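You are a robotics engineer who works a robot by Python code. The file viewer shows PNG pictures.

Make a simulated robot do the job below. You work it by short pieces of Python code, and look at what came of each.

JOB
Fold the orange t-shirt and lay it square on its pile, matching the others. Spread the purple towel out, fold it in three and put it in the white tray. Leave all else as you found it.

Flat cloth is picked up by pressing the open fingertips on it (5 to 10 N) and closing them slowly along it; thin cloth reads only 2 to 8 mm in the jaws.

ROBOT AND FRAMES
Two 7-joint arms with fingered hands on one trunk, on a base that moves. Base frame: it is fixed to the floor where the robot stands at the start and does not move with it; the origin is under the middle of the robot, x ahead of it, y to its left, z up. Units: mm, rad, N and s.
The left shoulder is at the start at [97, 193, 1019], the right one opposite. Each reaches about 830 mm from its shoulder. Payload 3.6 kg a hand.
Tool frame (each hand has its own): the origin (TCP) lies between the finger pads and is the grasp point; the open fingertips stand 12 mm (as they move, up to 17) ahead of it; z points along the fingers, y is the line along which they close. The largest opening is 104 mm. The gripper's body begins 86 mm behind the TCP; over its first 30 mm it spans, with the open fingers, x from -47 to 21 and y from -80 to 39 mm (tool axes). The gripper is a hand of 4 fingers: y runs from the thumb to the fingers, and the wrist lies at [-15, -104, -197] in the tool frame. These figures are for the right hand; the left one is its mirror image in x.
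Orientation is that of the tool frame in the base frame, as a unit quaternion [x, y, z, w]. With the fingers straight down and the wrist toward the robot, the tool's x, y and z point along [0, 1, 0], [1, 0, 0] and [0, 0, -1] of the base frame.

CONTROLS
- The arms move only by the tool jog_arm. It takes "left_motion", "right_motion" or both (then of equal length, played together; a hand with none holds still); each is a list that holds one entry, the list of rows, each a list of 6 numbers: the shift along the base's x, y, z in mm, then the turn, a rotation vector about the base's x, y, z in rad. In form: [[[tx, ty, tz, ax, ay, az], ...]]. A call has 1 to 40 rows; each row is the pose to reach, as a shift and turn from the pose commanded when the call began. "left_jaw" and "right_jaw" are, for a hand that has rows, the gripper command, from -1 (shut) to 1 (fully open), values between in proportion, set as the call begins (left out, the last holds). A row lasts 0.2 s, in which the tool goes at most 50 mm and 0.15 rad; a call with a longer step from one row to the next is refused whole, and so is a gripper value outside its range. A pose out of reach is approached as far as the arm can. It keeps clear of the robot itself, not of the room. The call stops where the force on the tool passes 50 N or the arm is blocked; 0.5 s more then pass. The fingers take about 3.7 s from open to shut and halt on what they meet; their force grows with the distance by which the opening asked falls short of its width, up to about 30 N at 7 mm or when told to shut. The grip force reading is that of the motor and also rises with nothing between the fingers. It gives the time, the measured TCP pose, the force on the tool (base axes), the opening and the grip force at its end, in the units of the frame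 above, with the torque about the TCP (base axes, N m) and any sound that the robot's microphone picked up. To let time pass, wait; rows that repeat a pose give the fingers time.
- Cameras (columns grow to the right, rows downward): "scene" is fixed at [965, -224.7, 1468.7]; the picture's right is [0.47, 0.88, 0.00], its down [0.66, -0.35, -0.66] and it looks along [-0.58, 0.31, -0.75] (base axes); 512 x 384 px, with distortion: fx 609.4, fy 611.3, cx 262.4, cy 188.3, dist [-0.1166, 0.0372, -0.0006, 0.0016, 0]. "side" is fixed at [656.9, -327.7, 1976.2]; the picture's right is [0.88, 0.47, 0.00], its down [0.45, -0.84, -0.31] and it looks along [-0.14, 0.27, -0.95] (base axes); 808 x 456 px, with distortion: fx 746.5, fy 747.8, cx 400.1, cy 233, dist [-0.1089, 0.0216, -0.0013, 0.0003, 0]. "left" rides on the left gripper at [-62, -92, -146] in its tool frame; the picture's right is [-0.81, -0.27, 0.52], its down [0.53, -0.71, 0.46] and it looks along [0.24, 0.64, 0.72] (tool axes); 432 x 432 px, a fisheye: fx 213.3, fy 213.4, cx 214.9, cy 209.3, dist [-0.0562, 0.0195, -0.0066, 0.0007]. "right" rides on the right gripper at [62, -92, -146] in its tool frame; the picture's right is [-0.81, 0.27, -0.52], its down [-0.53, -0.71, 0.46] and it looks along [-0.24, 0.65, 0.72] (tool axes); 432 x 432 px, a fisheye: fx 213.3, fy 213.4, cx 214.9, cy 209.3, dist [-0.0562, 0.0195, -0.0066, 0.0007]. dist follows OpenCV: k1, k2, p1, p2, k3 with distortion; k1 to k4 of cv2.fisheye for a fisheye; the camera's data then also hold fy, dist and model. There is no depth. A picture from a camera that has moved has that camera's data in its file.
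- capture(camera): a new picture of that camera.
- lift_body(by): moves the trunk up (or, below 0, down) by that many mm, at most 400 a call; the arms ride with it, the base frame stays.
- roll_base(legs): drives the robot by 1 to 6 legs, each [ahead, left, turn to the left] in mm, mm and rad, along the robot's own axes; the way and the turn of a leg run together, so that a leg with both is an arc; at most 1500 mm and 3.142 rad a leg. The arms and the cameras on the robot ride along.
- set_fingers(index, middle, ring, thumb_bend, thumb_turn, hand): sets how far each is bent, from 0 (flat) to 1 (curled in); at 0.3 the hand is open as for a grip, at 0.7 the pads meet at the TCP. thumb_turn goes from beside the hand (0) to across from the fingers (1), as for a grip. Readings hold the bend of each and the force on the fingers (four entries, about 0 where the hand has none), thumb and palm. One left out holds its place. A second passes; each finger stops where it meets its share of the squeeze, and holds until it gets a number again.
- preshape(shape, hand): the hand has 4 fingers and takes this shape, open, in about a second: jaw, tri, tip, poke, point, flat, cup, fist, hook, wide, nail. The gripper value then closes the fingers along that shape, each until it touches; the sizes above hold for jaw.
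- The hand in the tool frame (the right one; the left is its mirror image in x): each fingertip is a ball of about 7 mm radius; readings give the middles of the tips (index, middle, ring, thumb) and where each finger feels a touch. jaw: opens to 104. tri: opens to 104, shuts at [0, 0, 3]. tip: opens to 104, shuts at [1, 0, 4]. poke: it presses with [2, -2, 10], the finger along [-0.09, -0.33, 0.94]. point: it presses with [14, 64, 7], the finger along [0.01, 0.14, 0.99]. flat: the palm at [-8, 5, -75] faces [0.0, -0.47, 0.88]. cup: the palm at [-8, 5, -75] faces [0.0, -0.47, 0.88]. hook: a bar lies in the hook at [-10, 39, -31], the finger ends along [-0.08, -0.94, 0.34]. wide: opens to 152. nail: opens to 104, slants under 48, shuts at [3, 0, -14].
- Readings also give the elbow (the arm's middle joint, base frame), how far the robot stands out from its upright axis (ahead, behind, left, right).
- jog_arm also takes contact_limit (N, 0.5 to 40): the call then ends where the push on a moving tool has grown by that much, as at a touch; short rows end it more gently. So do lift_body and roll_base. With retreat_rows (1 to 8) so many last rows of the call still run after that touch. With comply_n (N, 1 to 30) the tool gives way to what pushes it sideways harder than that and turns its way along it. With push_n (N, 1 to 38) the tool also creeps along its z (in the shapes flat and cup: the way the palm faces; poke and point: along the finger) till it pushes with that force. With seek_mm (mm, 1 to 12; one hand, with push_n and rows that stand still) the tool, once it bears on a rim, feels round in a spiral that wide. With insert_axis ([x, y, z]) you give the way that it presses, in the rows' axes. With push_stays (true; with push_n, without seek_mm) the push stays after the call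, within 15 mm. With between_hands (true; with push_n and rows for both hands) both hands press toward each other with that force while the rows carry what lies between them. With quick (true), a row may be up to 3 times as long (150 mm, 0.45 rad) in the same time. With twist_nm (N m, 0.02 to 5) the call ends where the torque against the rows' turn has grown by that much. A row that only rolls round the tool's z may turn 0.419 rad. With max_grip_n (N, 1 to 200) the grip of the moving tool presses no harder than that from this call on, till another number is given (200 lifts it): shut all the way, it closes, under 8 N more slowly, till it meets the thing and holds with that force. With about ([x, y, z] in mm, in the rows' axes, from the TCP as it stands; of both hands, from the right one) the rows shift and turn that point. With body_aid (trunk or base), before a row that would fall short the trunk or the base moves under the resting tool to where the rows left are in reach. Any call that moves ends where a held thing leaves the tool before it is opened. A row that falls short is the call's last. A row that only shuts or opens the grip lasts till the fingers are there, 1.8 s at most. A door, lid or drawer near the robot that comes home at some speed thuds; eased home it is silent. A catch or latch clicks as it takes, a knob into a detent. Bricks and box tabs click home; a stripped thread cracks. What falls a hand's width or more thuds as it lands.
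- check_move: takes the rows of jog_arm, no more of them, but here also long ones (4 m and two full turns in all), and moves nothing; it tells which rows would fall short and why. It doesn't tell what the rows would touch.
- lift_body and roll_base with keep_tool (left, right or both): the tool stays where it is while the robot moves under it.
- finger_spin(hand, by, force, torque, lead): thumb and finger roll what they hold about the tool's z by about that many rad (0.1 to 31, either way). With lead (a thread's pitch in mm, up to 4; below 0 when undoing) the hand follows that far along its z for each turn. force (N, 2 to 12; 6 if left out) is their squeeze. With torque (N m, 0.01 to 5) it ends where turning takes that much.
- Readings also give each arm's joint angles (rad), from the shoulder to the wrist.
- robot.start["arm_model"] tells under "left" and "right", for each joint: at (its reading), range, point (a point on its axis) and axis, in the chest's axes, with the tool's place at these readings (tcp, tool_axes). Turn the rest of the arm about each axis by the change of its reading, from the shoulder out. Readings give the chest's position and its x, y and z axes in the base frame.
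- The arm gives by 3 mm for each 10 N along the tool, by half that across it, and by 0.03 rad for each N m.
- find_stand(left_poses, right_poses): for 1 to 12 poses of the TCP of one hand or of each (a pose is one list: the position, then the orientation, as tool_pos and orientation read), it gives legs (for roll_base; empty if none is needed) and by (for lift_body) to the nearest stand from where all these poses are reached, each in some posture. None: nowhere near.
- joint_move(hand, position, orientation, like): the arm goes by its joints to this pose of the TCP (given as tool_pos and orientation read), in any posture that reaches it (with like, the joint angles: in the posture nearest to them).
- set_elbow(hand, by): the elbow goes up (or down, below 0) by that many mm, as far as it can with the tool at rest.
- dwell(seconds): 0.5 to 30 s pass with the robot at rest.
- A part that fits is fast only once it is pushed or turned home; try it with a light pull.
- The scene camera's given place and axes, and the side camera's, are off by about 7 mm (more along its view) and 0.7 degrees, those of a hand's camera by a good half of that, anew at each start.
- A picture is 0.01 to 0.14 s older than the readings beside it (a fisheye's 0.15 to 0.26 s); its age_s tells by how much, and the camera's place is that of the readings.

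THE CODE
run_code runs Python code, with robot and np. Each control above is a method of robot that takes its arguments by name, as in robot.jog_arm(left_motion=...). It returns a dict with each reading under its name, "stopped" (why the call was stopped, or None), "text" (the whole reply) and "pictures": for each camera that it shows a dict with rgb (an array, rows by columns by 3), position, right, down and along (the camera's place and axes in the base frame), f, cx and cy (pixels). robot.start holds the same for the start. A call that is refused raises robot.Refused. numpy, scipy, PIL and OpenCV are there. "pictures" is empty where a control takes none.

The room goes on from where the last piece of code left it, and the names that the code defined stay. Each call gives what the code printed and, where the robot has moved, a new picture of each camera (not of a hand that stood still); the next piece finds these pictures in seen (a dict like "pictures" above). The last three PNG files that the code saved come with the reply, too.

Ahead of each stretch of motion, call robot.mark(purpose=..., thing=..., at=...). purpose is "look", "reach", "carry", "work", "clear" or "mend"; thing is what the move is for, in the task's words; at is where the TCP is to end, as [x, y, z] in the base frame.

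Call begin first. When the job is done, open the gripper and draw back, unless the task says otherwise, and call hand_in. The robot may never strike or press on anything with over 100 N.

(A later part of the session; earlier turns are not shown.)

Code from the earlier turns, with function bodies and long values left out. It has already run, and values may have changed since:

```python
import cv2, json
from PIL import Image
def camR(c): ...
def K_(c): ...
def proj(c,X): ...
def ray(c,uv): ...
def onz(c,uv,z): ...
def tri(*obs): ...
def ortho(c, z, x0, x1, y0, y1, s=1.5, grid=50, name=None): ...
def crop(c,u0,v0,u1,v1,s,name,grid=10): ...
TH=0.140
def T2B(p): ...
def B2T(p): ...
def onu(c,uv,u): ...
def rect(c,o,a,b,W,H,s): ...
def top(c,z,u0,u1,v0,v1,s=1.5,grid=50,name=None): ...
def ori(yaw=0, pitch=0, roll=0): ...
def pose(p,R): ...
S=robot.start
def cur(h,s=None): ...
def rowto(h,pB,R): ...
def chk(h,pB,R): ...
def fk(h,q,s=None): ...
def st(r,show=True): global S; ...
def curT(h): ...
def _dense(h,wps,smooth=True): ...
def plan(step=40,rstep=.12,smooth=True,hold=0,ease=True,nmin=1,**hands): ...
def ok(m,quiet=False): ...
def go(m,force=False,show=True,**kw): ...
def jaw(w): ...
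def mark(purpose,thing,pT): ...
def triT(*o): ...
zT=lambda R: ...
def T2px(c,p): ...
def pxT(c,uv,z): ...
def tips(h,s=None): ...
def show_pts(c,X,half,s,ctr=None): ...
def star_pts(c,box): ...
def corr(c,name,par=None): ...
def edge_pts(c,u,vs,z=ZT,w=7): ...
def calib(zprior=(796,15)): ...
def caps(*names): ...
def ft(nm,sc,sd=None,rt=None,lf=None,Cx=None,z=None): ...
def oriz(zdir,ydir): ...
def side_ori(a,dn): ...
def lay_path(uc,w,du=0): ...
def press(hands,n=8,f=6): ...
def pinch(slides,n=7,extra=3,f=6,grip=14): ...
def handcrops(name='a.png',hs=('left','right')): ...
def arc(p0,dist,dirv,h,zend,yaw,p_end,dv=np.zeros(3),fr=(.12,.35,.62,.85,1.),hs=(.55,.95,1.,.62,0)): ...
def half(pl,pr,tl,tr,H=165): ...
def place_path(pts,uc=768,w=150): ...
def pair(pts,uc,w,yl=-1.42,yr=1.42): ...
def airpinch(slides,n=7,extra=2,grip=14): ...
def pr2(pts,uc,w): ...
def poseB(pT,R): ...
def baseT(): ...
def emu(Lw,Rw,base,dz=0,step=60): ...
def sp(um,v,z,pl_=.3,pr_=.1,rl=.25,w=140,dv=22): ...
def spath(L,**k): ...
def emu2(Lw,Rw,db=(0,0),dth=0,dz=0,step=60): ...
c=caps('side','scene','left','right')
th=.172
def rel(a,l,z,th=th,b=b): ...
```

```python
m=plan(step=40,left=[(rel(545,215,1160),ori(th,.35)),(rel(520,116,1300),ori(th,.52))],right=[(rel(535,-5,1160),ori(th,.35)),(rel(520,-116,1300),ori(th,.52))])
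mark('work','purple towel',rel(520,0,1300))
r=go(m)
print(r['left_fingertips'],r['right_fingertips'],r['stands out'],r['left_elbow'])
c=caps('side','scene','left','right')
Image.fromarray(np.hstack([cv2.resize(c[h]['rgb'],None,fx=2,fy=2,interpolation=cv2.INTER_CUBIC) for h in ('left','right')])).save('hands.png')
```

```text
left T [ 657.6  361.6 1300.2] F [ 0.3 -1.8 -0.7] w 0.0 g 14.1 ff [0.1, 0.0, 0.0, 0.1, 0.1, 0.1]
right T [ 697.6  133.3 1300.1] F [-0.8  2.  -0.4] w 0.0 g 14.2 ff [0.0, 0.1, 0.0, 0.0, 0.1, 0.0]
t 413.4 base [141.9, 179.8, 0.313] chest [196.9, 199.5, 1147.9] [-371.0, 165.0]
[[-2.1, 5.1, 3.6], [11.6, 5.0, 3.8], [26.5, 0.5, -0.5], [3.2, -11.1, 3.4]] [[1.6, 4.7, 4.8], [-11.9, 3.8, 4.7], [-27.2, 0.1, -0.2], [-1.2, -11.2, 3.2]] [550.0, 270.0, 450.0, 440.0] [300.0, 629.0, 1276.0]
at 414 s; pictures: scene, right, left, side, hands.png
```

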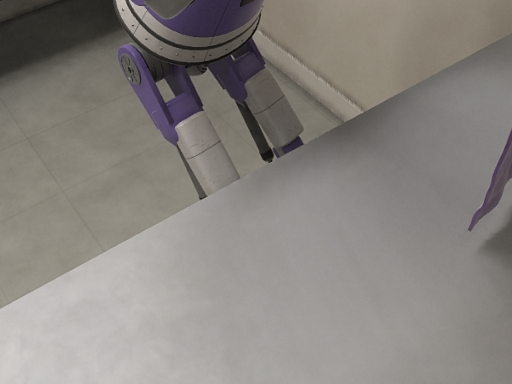

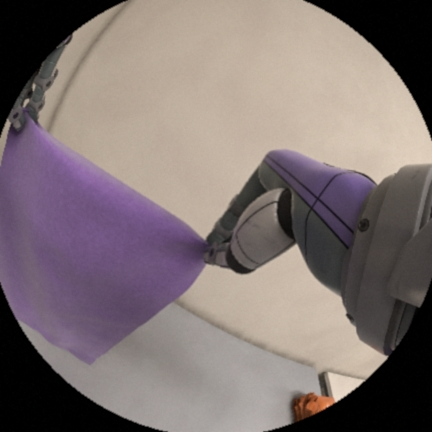

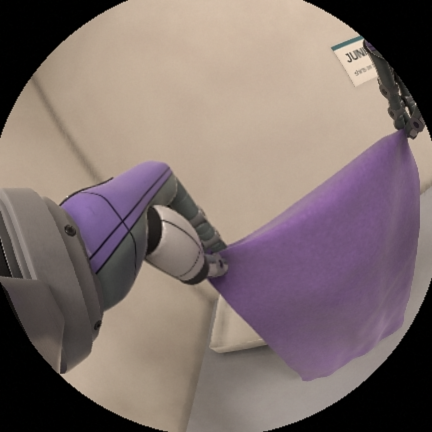

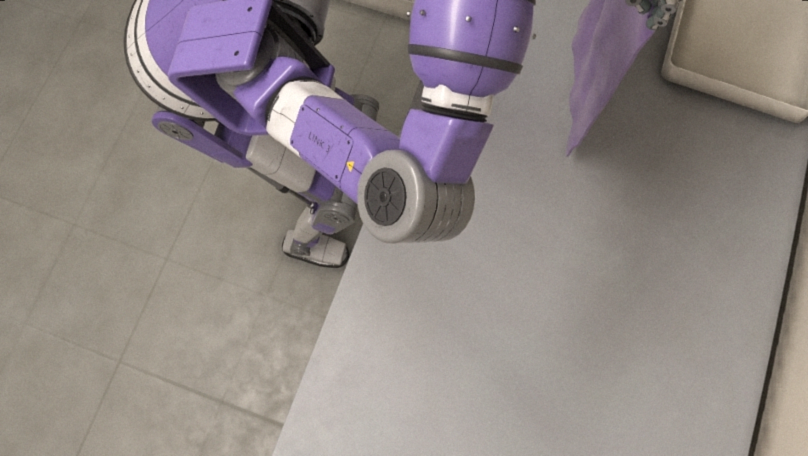

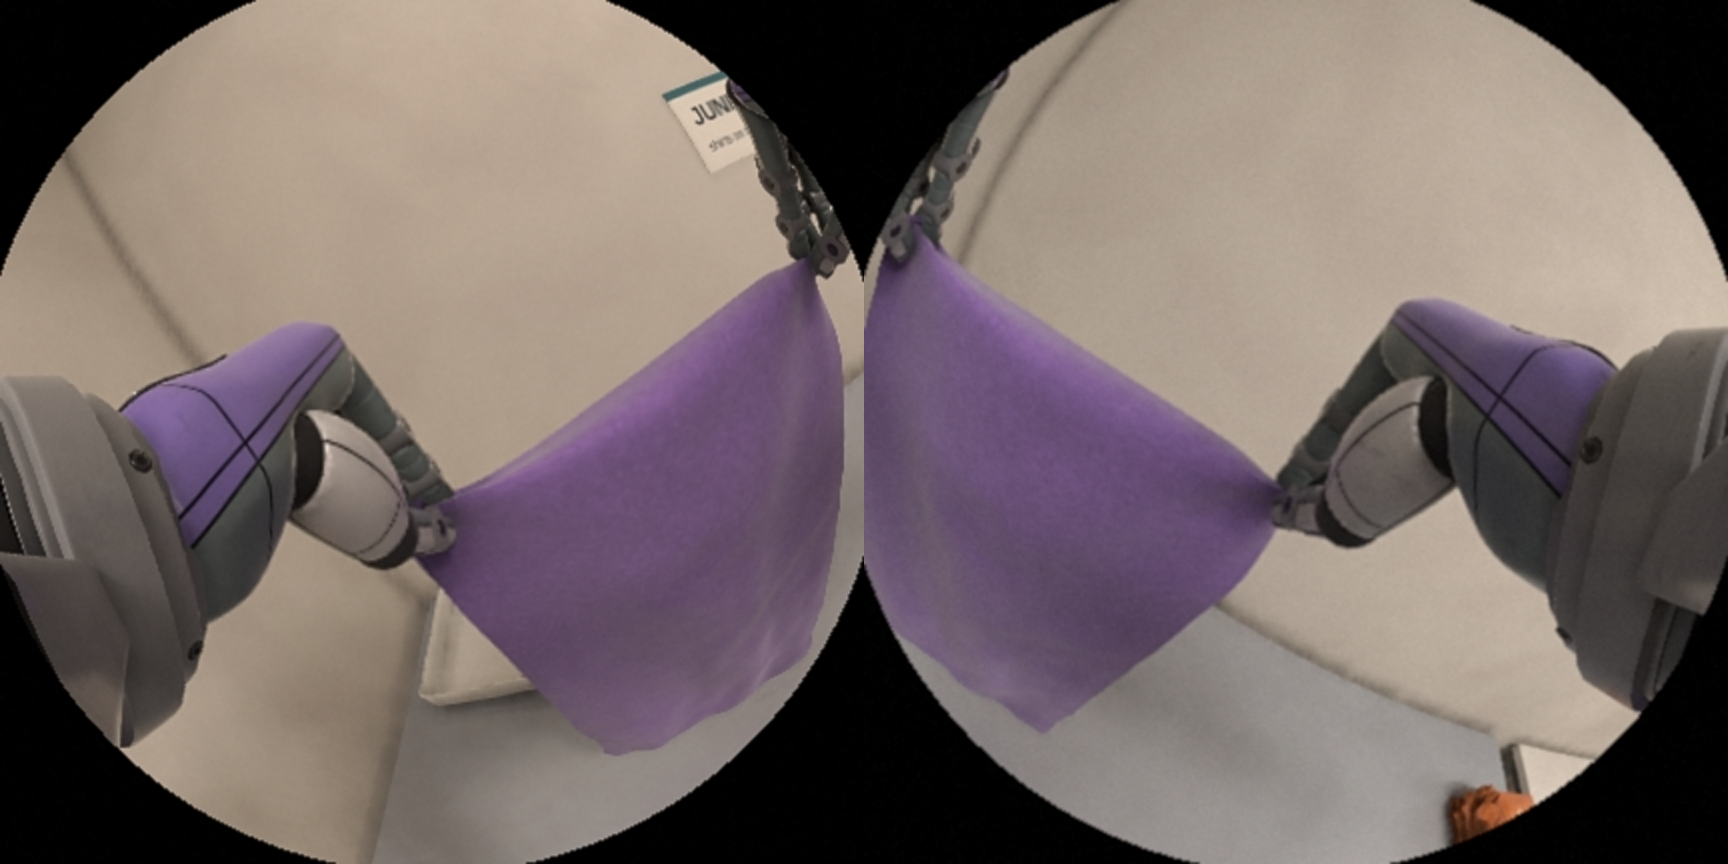

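```python
print(triT((c['right'],(90,366)),(c['scene'],(471,231)),(c['side'],(568,156))))
print(triT((c['right'],(90,366)),(c['left'],(404,327))))
for z in (830,850,870,890): print(z,pxT(c['left'],(305,378),z))
crop(c['left'],320,25,400,105,10,'a.png')
# plane of the sign
for p in [(332,47),(356,87),(363,36)]:
    P0=pxT(c['left'],p,1200);P1=pxT(c['left'],p,1600)
    t=(1130-P0[0])/(P1[0]-P0[0]); print(p,P0+t*(P1-P0))
```

```text
(array([693.3, 156.7, 831.5]), [5.6, 3.3, 2.4])
(array([681.6, 154.4, 852.2]), [0.9, 0.9])
830 [659.6 425.2 830. ]
850 [654.4 419.8 850. ]
870 [649.3 414.3 870. ]
890 [644.1 408.9 890. ]
(332, 47) [1130.          -60.69196747 1421.21690124]
(356, 87) [1130.          -60.00370805 1280.63758389]
(363, 36) [1130.         -206.3786036  1418.50215257]
at 414 s; pictures: a.png
```

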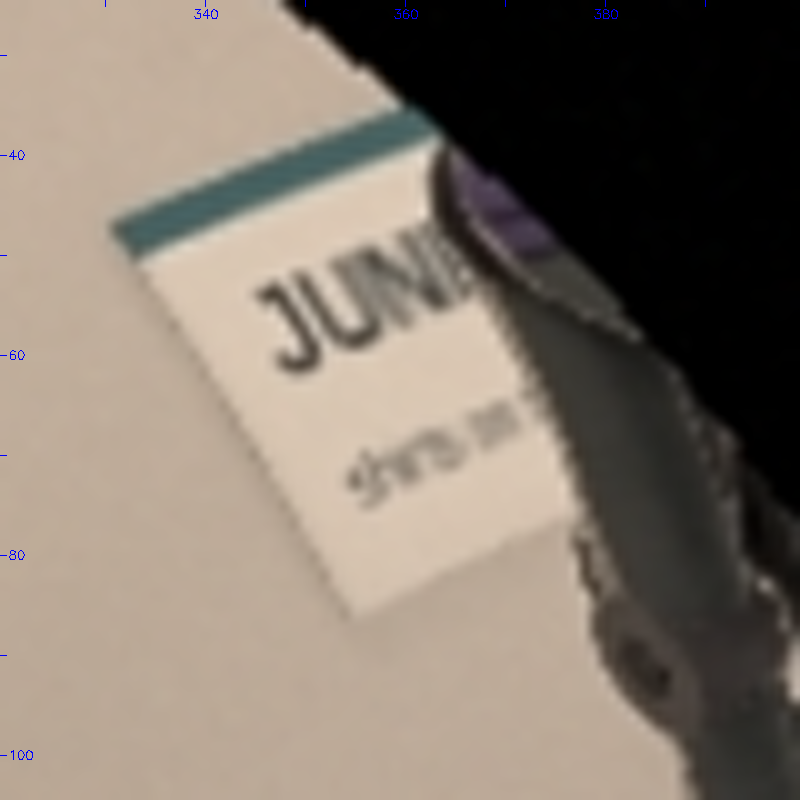

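```python
print(curT('left')[0],curT('right')[0],baseT(),S['robot x, y, heading'])
b=baseT(); th=S['robot x, y, heading'][2]-TH
d=np.array([165,10])-b[:2]; hm=th/2
leg=[float(d[0]*np.cos(hm)+d[1]*np.sin(hm)),float(-d[0]*np.sin(hm)+d[1]*np.cos(hm)),float(-th)]
print(leg)
if th>.1:
    mark('carry','purple towel',[685,10,1300])
    r=st(robot.roll_base(legs=[leg]))
print(baseT())
c=caps('side','scene','left','right')
Image.fromarray(np.hstack([cv2.resize(c[h]['rgb'],None,fx=2,fy=2,interpolation=cv2.INTER_CUBIC) for h in ('left','right')])).save('hands.png')
```

```text
[ 657.58924189  361.57560613 1300.2       ] [ 697.62042884  133.25564627 1300.1       ] [165.60150188 158.23966815   0.        ] [141.9, 179.8, 0.313]
[-13.405999780687962, -147.63346567736465, -0.173]
left T [ 684.3  126.6 1300. ] F [-0.2 -1.9 -0.8] w 0.0 g 14.2 ff [0.0, 0.0, 0.0, 0.0, 0.0, 0.0]
right T [ 682.3 -105.5 1299.7] F [-0.4  2.1 -0.2] w 0.0 g 13.6 ff [0.0, 0.1, 0.0, 0.0, 0.1, 0.0]
t 416.2 base [161.4, 40.3, 0.132] chest [217.4, 47.7, 1148.0] [-371.0, 165.0]
[165.44444931  17.38344594   0.        ]
at 417 s; pictures: scene, right, left, side, hands.png
```

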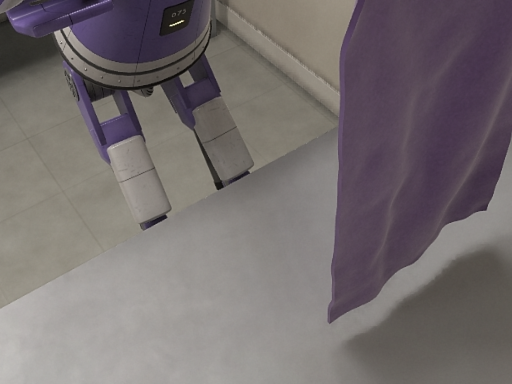

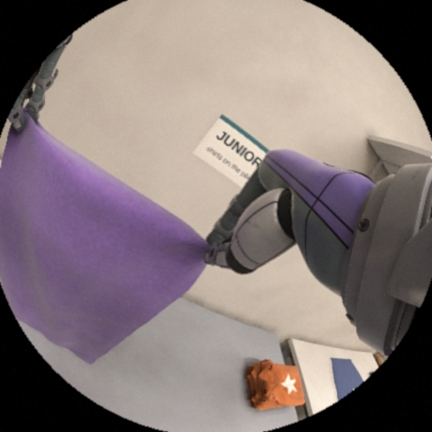

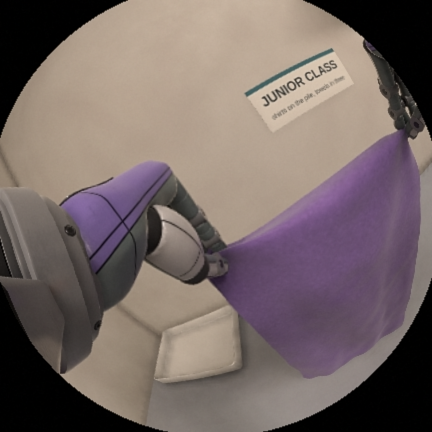

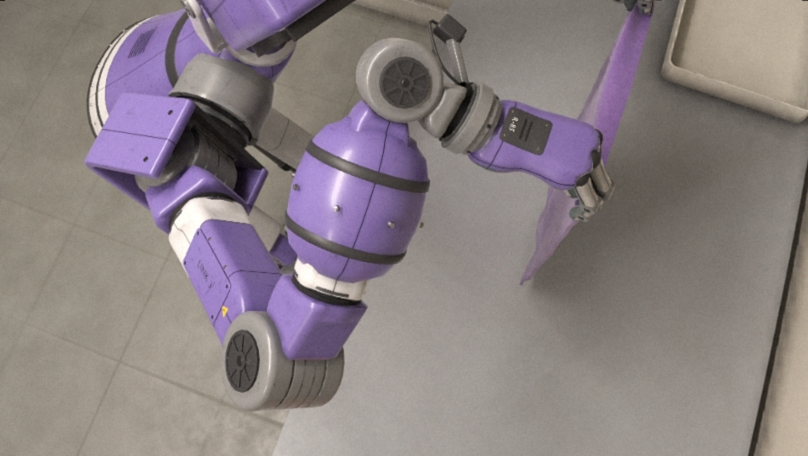

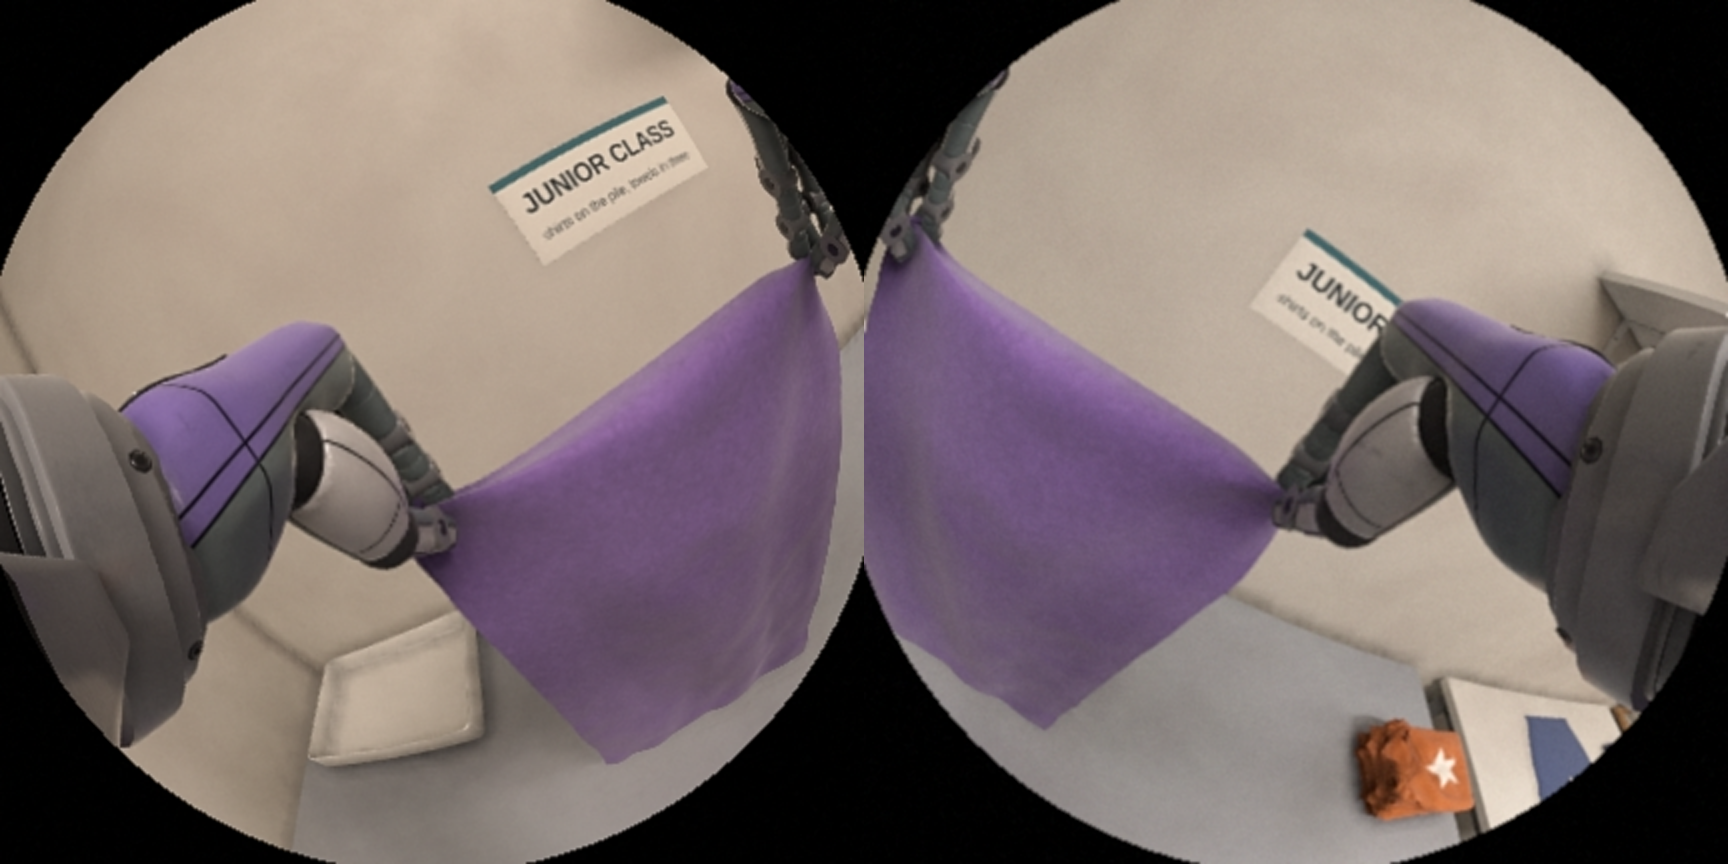

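```python
print(triT((c['right'],(91,364)),(c['scene'],(329,323)),(c['side'],(520,286))))
print(triT((c['left'],(305,382)),(c['scene'],(486,210))))
def drape(u0,u1,zs,vc=10,hw=114,p1=.3):
    W=[(u0+40,1290,.42),(u0,1262,.38),(u0+45,1215,.34),(u0+(u1-u0)*.5,1020,.3),(u1-50,860,p1),(u1,zs,p1)]
    return dict(left=[([u,vc+hw,z],ori(0,p)) for u,z,p in W],right=[([u,vc-hw,z],ori(0,p)) for u,z,p in W])
for u0,u1,p1 in [(480,930,.3),(500,950,.3),(500,950,.4),(520,970,.45)]:
    print(u0,u1,p1,ok(plan(step=35,**drape(u0,u1,822,p1=p1))))
for u in (480,500,520,540):
    for db in (0,-50):
        print(u,db,emu2([([u,130,900],ori(0,0)),([u,130,813],ori(0,0))],[([u,-110,900],ori(0,0)),([u,-110,813],ori(0,0))],db=(db,0)))
```

```text
(array([684.5, -83. , 830.5]), [1.1, 1.7, 1.4])
(array([685.5, 192.7, 840.7]), [3.8, 3.8])
CHECK: 26 rows ["left hand would fall short: row 7 (row 7: the arm would meet the robot's body; short by 33.0 mm and 0.035 rad; another posture of the arm reaches the last pose; with body_aid the robot looks for a place from which the rows are in reach)", "right hand would fall short: row 3, 4, 5, 6, 7, 8, 9, 10, 11, 12 (row 3: the arm would meet the robot's body; short by 25.0 mm and 0.017 rad; another posture of the arm reaches the last pose; with body_aid the robot looks for a place from which the rows are in reach)"]
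480 930 0.3 False
CHECK: 25 rows ["right hand would fall short: row 3, 4, 5, 6, 7, 8, 9, 10 (row 3: the arm would meet the robot's body; short by 27.0 mm and 0.017 rad; another posture of the arm reaches the last pose; with body_aid the robot looks for a place from which the rows are in reach)"]
500 950 0.3 False
CHECK: 25 rows ["right hand would fall short: row 3, 4, 5, 6, 7, 8, 9, 10 (row 3: the arm would meet the robot's body; short by 27.0 mm and 0.017 rad; another posture of the arm reaches the last pose; with body_aid the robot looks for a place from which the rows are in reach)"]
500 950 0.4 False
CHECK: 25 rows ["right hand would fall short: row 3, 4, 5, 6, 7, 8, 9 (row 3: the arm would meet the robot's body; short by 22.0 mm and 0.017 rad; another posture of the arm reaches the last pose; with body_aid the robot looks for a place from which the rows are in reach)"]
520 970 0.45 False
480 0 left hand would fall short: row 5, 6, 7, 8, 9, 10, 11 (row 5: joint 4 at its end (1 is at the shoulder); short by 56.0 mm and 0.07 rad; the last pose is in reach with the
480 -50 left hand would fall short: row 5, 6, 7, 8, 9, 10 (row 5: joint 4 at its end (1 is at the shoulder); short by 55.0 mm and 0.07 rad; the last pose is in reach with the tru
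500 0 left hand would fall short: row 4, 5, 6, 7, 8, 9, 10 (row 4: joint 4 at its end (1 is at the shoulder); short by 12.0 mm and 0.0 rad; the last pose is in reach with the t
500 -50 left hand would fall short: row 5, 6, 7, 8, 9, 10 (row 5: joint 4 at its end (1 is at the shoulder); short by 38.0 mm and 0.035 rad; another posture of the arm reaches th
520 0 left hand would fall short: row 5, 6, 7, 8, 9, 10 (row 5: joint 4 at its end (1 is at the shoulder); short by 61.0 mm and 0.07 rad; the last pose is in reach with the tru
520 -50 left hand would fall short: row 5, 6, 7, 8, 9, 10 (row 5: joint 4 at its end (1 is at the shoulder); short by 11.0 mm and 0.0 rad; another posture of the arm reaches the 
540 0 left hand would fall short: row 5, 6, 7, 8, 9, 10 (row 5: joint 4 at its end (1 is at the shoulder); short by 47.0 mm and 0.052 rad; the last pose is in reach with the tr
540 -50 left hand would fall short: row 7 (row 7: joint 4 at its end (1 is at the shoulder); short by 56.0 mm and 0.07 rad; another posture of the arm reaches the last pose; with
at 418 s; pictures: scene, side
```

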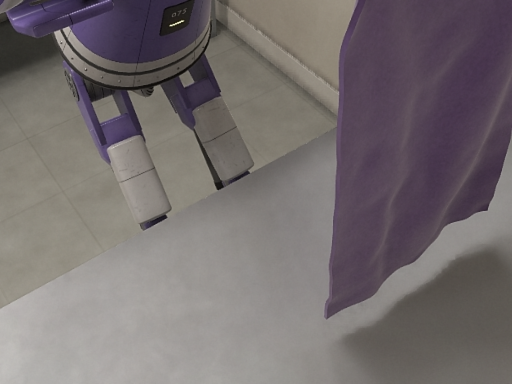

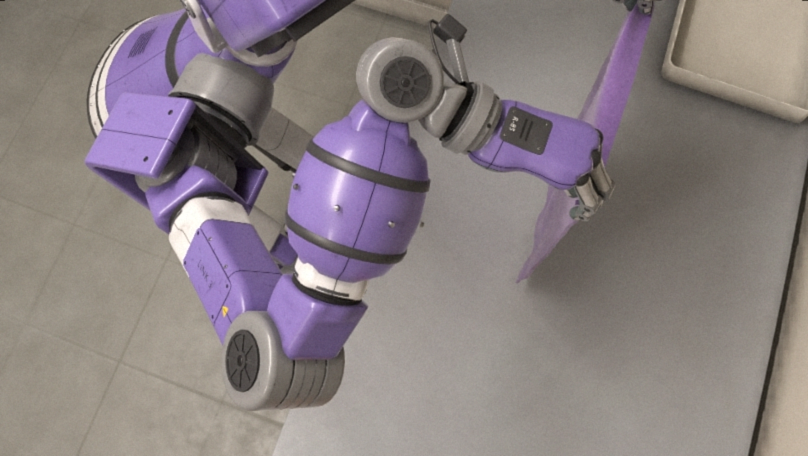

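```python
def drape2(u0,p0,u1=560,vc=10,hw=114):
    W=[(u0-60,1298,p0-.1),(u0,1280,p0),(u0-12,1250,p0-.05),(u0-80,1180,p0-.2),((u0+u1)/2-10,1040,.35),(u1+50,895,.08),(u1,850,0)]
    return dict(left=[([u,vc+hw,z],ori(0,p)) for u,z,p in W],right=[([u,vc-hw,z],ori(0,p)) for u,z,p in W])
for u0,p0 in [(950,.8),(960,.9),(970,1.0),(940,.8),(930,.7)]:
    print(u0,p0,ok(plan(step=35,**drape2(u0,p0))))
```

```text
CHECK: 26 rows ['every row is in reach']
950 0.8 True
CHECK: 26 rows ['every row is in reach']
960 0.9 True
CHECK: 27 rows ['every row is in reach']
970 1.0 True
CHECK: 25 rows ['every row is in reach']
940 0.8 True
CHECK: 25 rows ['every row is in reach']
930 0.7 True
at 418 s; pictures: scene, side
```

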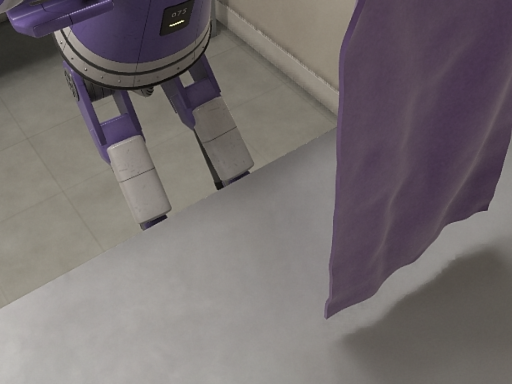

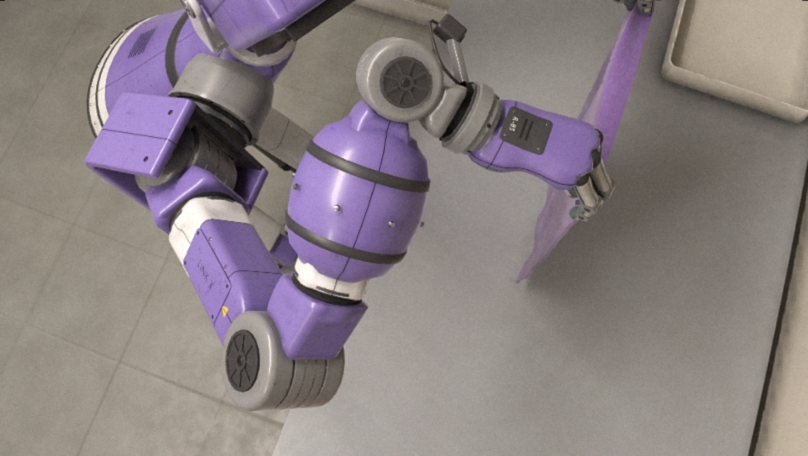

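```python
def drape2(u0,p0,u1=560,vc=0,hw=114):
    W=[(u0-60,1298,p0-.1,0,4),(u0,1280,p0,0,5),(u0-14,1250,p0-.05,0,5),(u0-85,1180,p0-.2,1,5),((u0+u1)/2-10,1040,.38,3,3),(u1+50,895,.08,5,1),(u1,850,0,6,0)]
    return dict(left=[([u+du,vc+hw,z-dz],ori(0,p)) for u,z,p,du,dz in W],right=[([u-du,vc-hw,z+dz],ori(0,p)) for u,z,p,du,dz in W])
m=plan(step=28,**drape2(975,1.0))
ok(m)
mark('work','purple towel',[560,0,850])
r=go(m)
print(r['left_fingertips'],r['right_fingertips'])
c=caps('side','scene','left','right')
top(c['side'],803,400,1110,-300,400,1.3,50,'top.png')
Image.fromarray(np.hstack([cv2.resize(c[h]['rgb'],None,fx=2,fy=2,interpolation=cv2.INTER_CUBIC) for h in ('left','right')])).save('hands.png')
```

```text
CHECK: 34 rows ['right hand would fall short: row 34 (row 34: joint 4 at its end (1 is at the shoulder); short by 15.0 mm and 0.017 rad; the last pose is in reach with the trunk moved by 50.0 mm; with body_aid the robot looks for a place from which the rows are in reach)']
CHECK: 34 rows ['right hand would fall short: row 34 (row 34: joint 4 at its end (1 is at the shoulder); short by 15.0 mm and 0.017 rad; the last pose is in reach with the trunk moved by 50.0 mm; with body_aid the robot looks for a place from which the rows are in reach)']
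Traceback (most recent call last):
  File "code163", line 7, in <module>
    r=go(m)
  File "code10", line 48, in go
    if not force and not ok(m,True): raise RuntimeError('not in reach')
                                     ^^^^^^^^^^^^^^^^^^^^^^^^^^^^^^^^^^
RuntimeError: not in reach
at 418 s; pictures: scene, side
```

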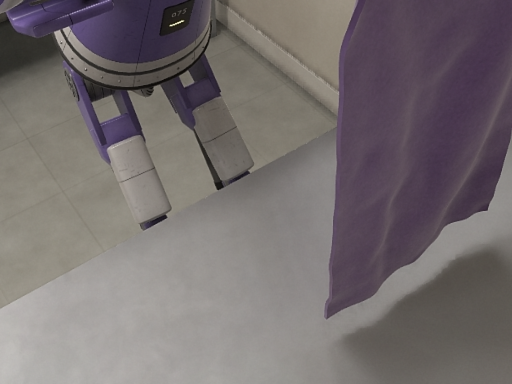

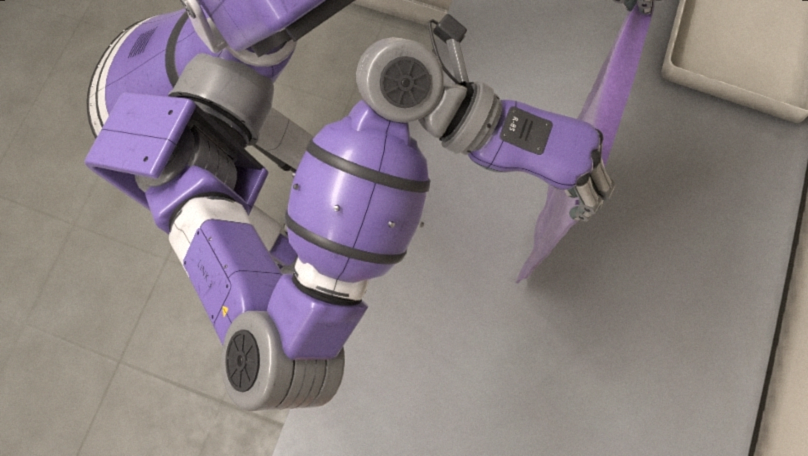

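```python
m=plan(step=28,**drape2(975,1.0,u1=582))
mark('work','purple towel',[582,0,850])
r=go(m)
print(r['left_fingertips'],r['right_fingertips'])
c=caps('side','scene','left','right')
top(c['side'],803,400,1110,-300,400,1.3,50,'top.png')
Image.fromarray(np.hstack([cv2.resize(c[h]['rgb'],None,fx=2,fy=2,interpolation=cv2.INTER_CUBIC) for h in ('left','right')])).save('hands.png')
```

```text
left T [588.  114.3 850. ] F [ 0.2 -0.5 -0.4] w 0.0 g 14.0 ff [0.1, 0.1, 0.1, 0.0, 0.1, 0.0]
right T [ 575.7 -113.5  850.3] F [-0.4  0.7 -0.4] w 0.0 g 14.7 ff [0.1, 0.0, 0.1, 0.0, 0.0, 0.0]
t 425.2 base [161.4, 40.1, 0.132] chest [217.3, 48.1, 1148.0] [-371.0, 165.0]
[[-1.8, 3.7, 4.7], [11.2, 4.2, 3.9], [26.5, 0.5, -0.5], [1.8, -12.0, 4.1]] [[1.6, 4.7, 4.8], [-12.3, 2.7, 5.6], [-27.2, 0.1, -0.2], [-1.2, -11.2, 3.2]]
at 425 s; pictures: scene, right, left, side, top.png, hands.png
```

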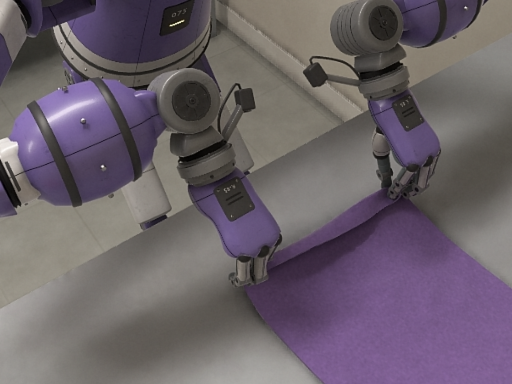

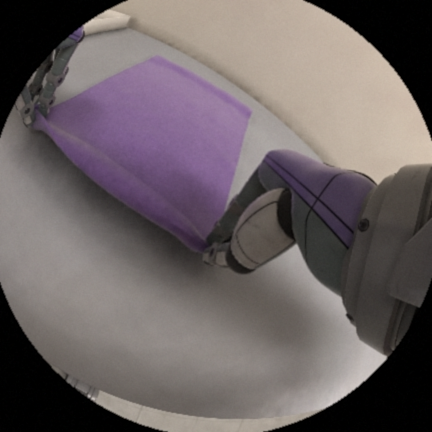

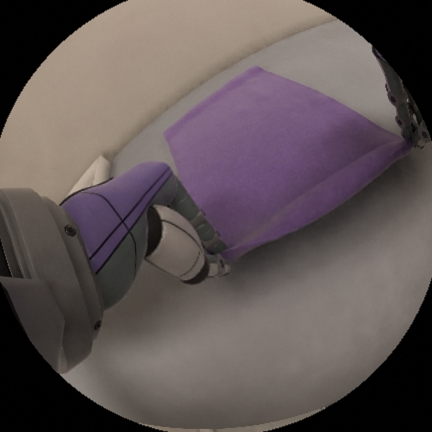

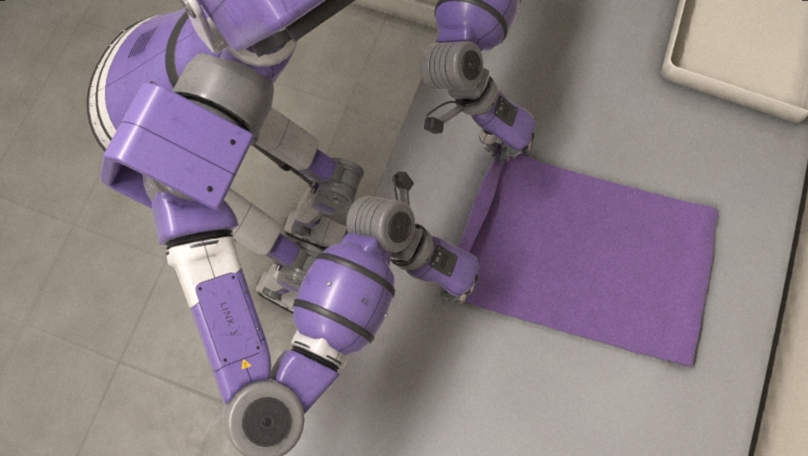

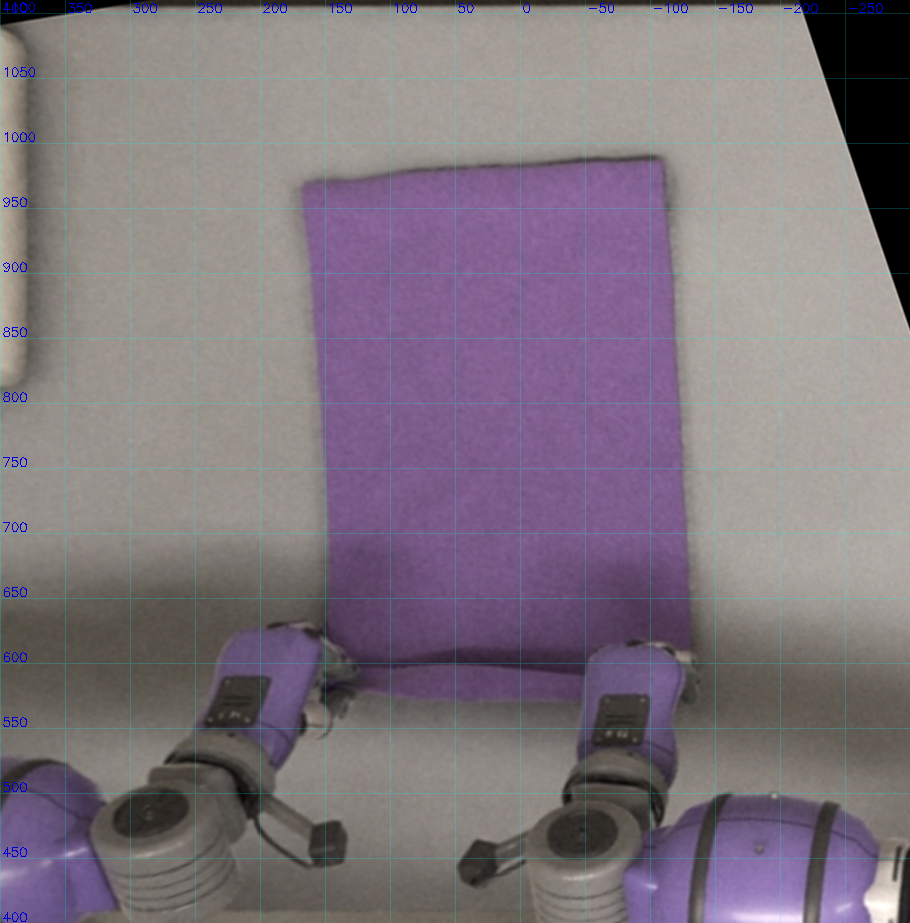

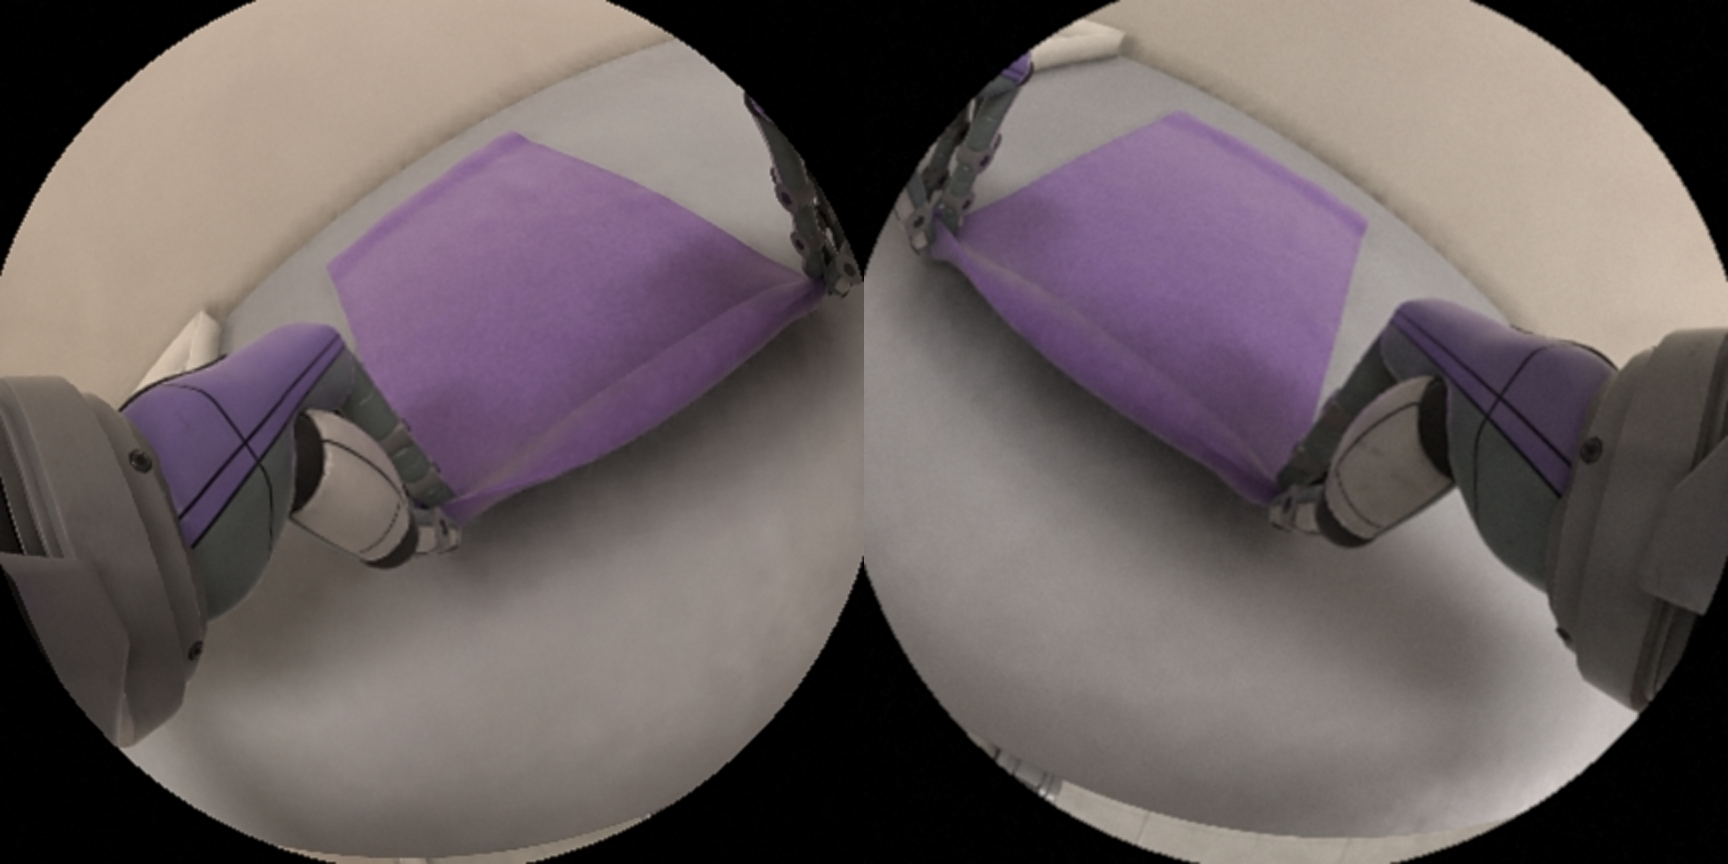

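```python
crop(c['side'],660,190,740,380,5,'a.png')
mark('work','purple towel',[475,0,850])
r=st(robot.roll_base(legs=[[-107,0,0]]))
c=caps('side','scene','left','right')
top(c['side'],803,400,1110,-300,400,1.3,50,'top.png')
Image.fromarray(np.hstack([cv2.resize(c[h]['rgb'],None,fx=2,fy=2,interpolation=cv2.INTER_CUBIC) for h in ('left','right')])).save('hands.png')
```

```text
left T [483.  116.5 849.8] F [ 0.3 -0.5 -0.3] w 0.0 g 13.9 ff [0.0, 0.0, 0.1, 0.0, 0.0, 0.0]
right T [ 471.4 -111.3  850.1] F [-0.4  0.8 -0.2] w 0.0 g 14.3 ff [0.1, 0.0, 0.0, 0.1, 0.0, 0.0]
t 426.9 base [56.1, 29.1, 0.129] chest [113.4, 35.0, 1148.0] [-371.0, 165.0]
at 427 s; pictures: scene, right, left, side, a.png, top.png, hands.png
```

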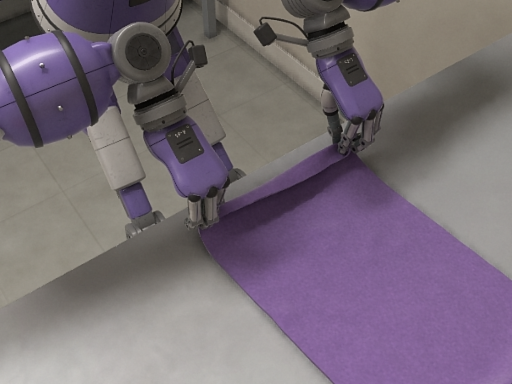

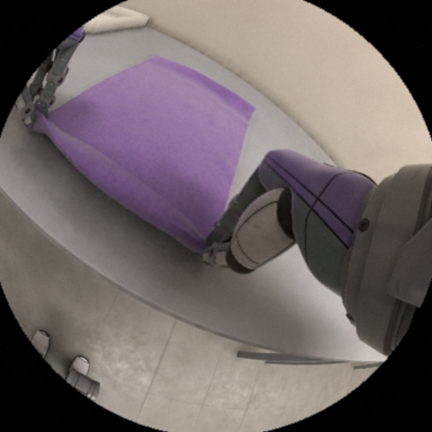

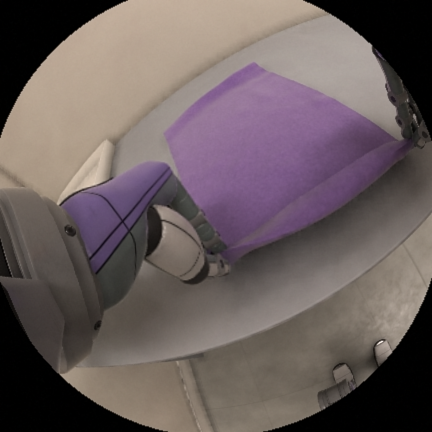

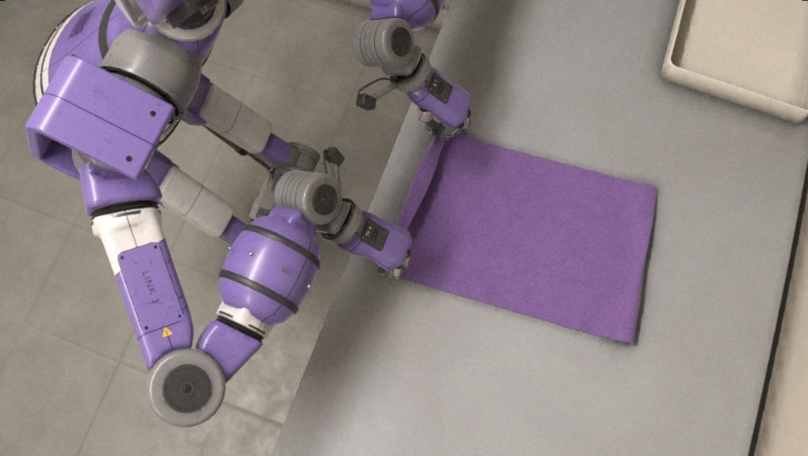

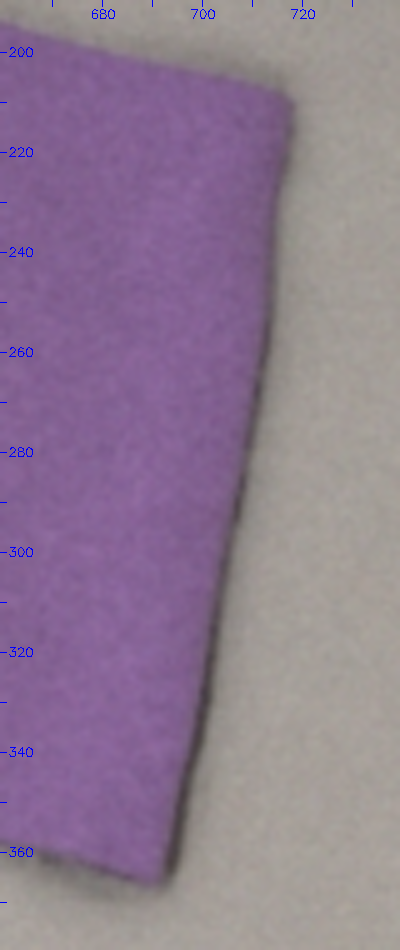

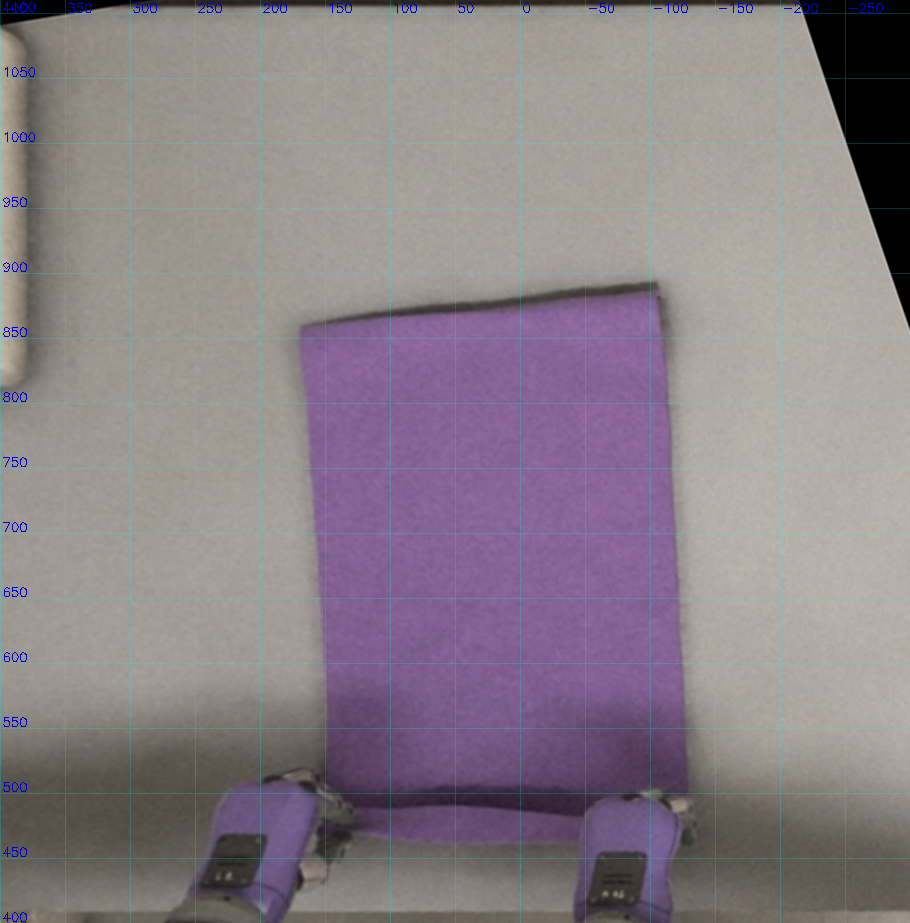

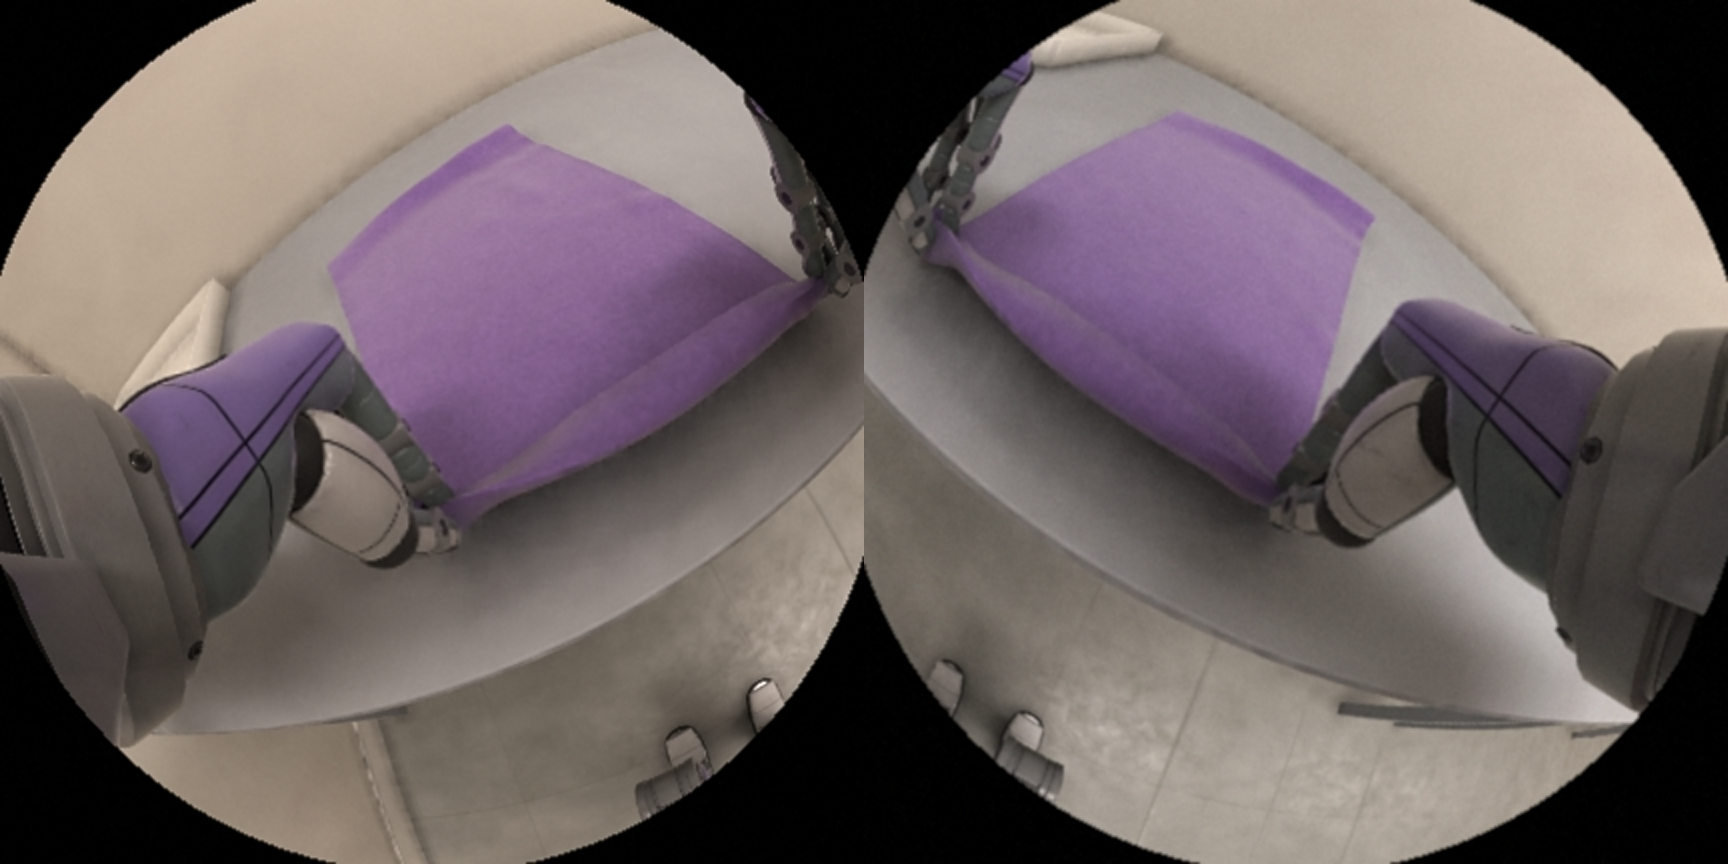

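```python
print(baseT())
def two(W,vc=10,hw=114):
    out=dict(left=[],right=[])
    for w in W:
        u,z,p=w[:3]; y=w[3] if len(w)>3 else 0; du=w[4] if len(w)>4 else 0; dz=w[5] if len(w)>5 else 0
        out['left'].append(([u+du,vc+hw,z+dz],ori(-y,p))); out['right'].append(([u-du,vc-hw,z-dz],ori(y,p)))
    return out
def chk(m):
    t=robot.check_move(**m)['text']; return 'ok' if t.startswith('every row') else ' | '.join(l[:150] for l in t.split('\n') if 'short' in l)
for u0,p,y in [(500,.4,0),(480,.3,0),(460,.3,0),(460,.3,.3),(460,.4,.5),(450,.2,.3),(440,.3,.5)]:
    W=[(520,930,.05,y*.3),(555,1080,.2,y*.6),(520,1220,p,y),(u0,1285,p,y)]
    print(u0,p,y,chk(plan(step=35,**two(W))))
```

```text
[59.61182202 20.98691676  0.        ]
500 0.4 0 right hand would fall short: row 15 (row 15: the arm would meet the robot's body; short by 18.0 mm and 0.0 rad; the last pose is in reach with the tru
480 0.3 0 right hand would fall short: row 15 (row 15: the arm would meet the robot's body; short by 16.0 mm and 0.0 rad; the last pose is in reach with the tru
460 0.3 0 right hand would fall short: row 14, 15 (row 14: the arm would meet the robot's body; short by 24.0 mm and 0.0 rad; the last pose is in reach with the
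460 0.3 0.3 right hand would fall short: row 15 (row 15: the arm would meet the robot's body; short by 19.0 mm and 0.0 rad; the last pose is in reach with the tru
460 0.4 0.5 ok
450 0.2 0.3 right hand would fall short: row 15, 16 (row 15: the arm would meet the robot's body; short by 11.0 mm and 0.0 rad; the last pose is in reach with the
440 0.3 0.5 right hand would fall short: row 16 (row 16: the arm would meet the robot's body; short by 19.0 mm and 0.0 rad; the last pose is in reach with the tru
at 427 s; pictures: scene, side
```

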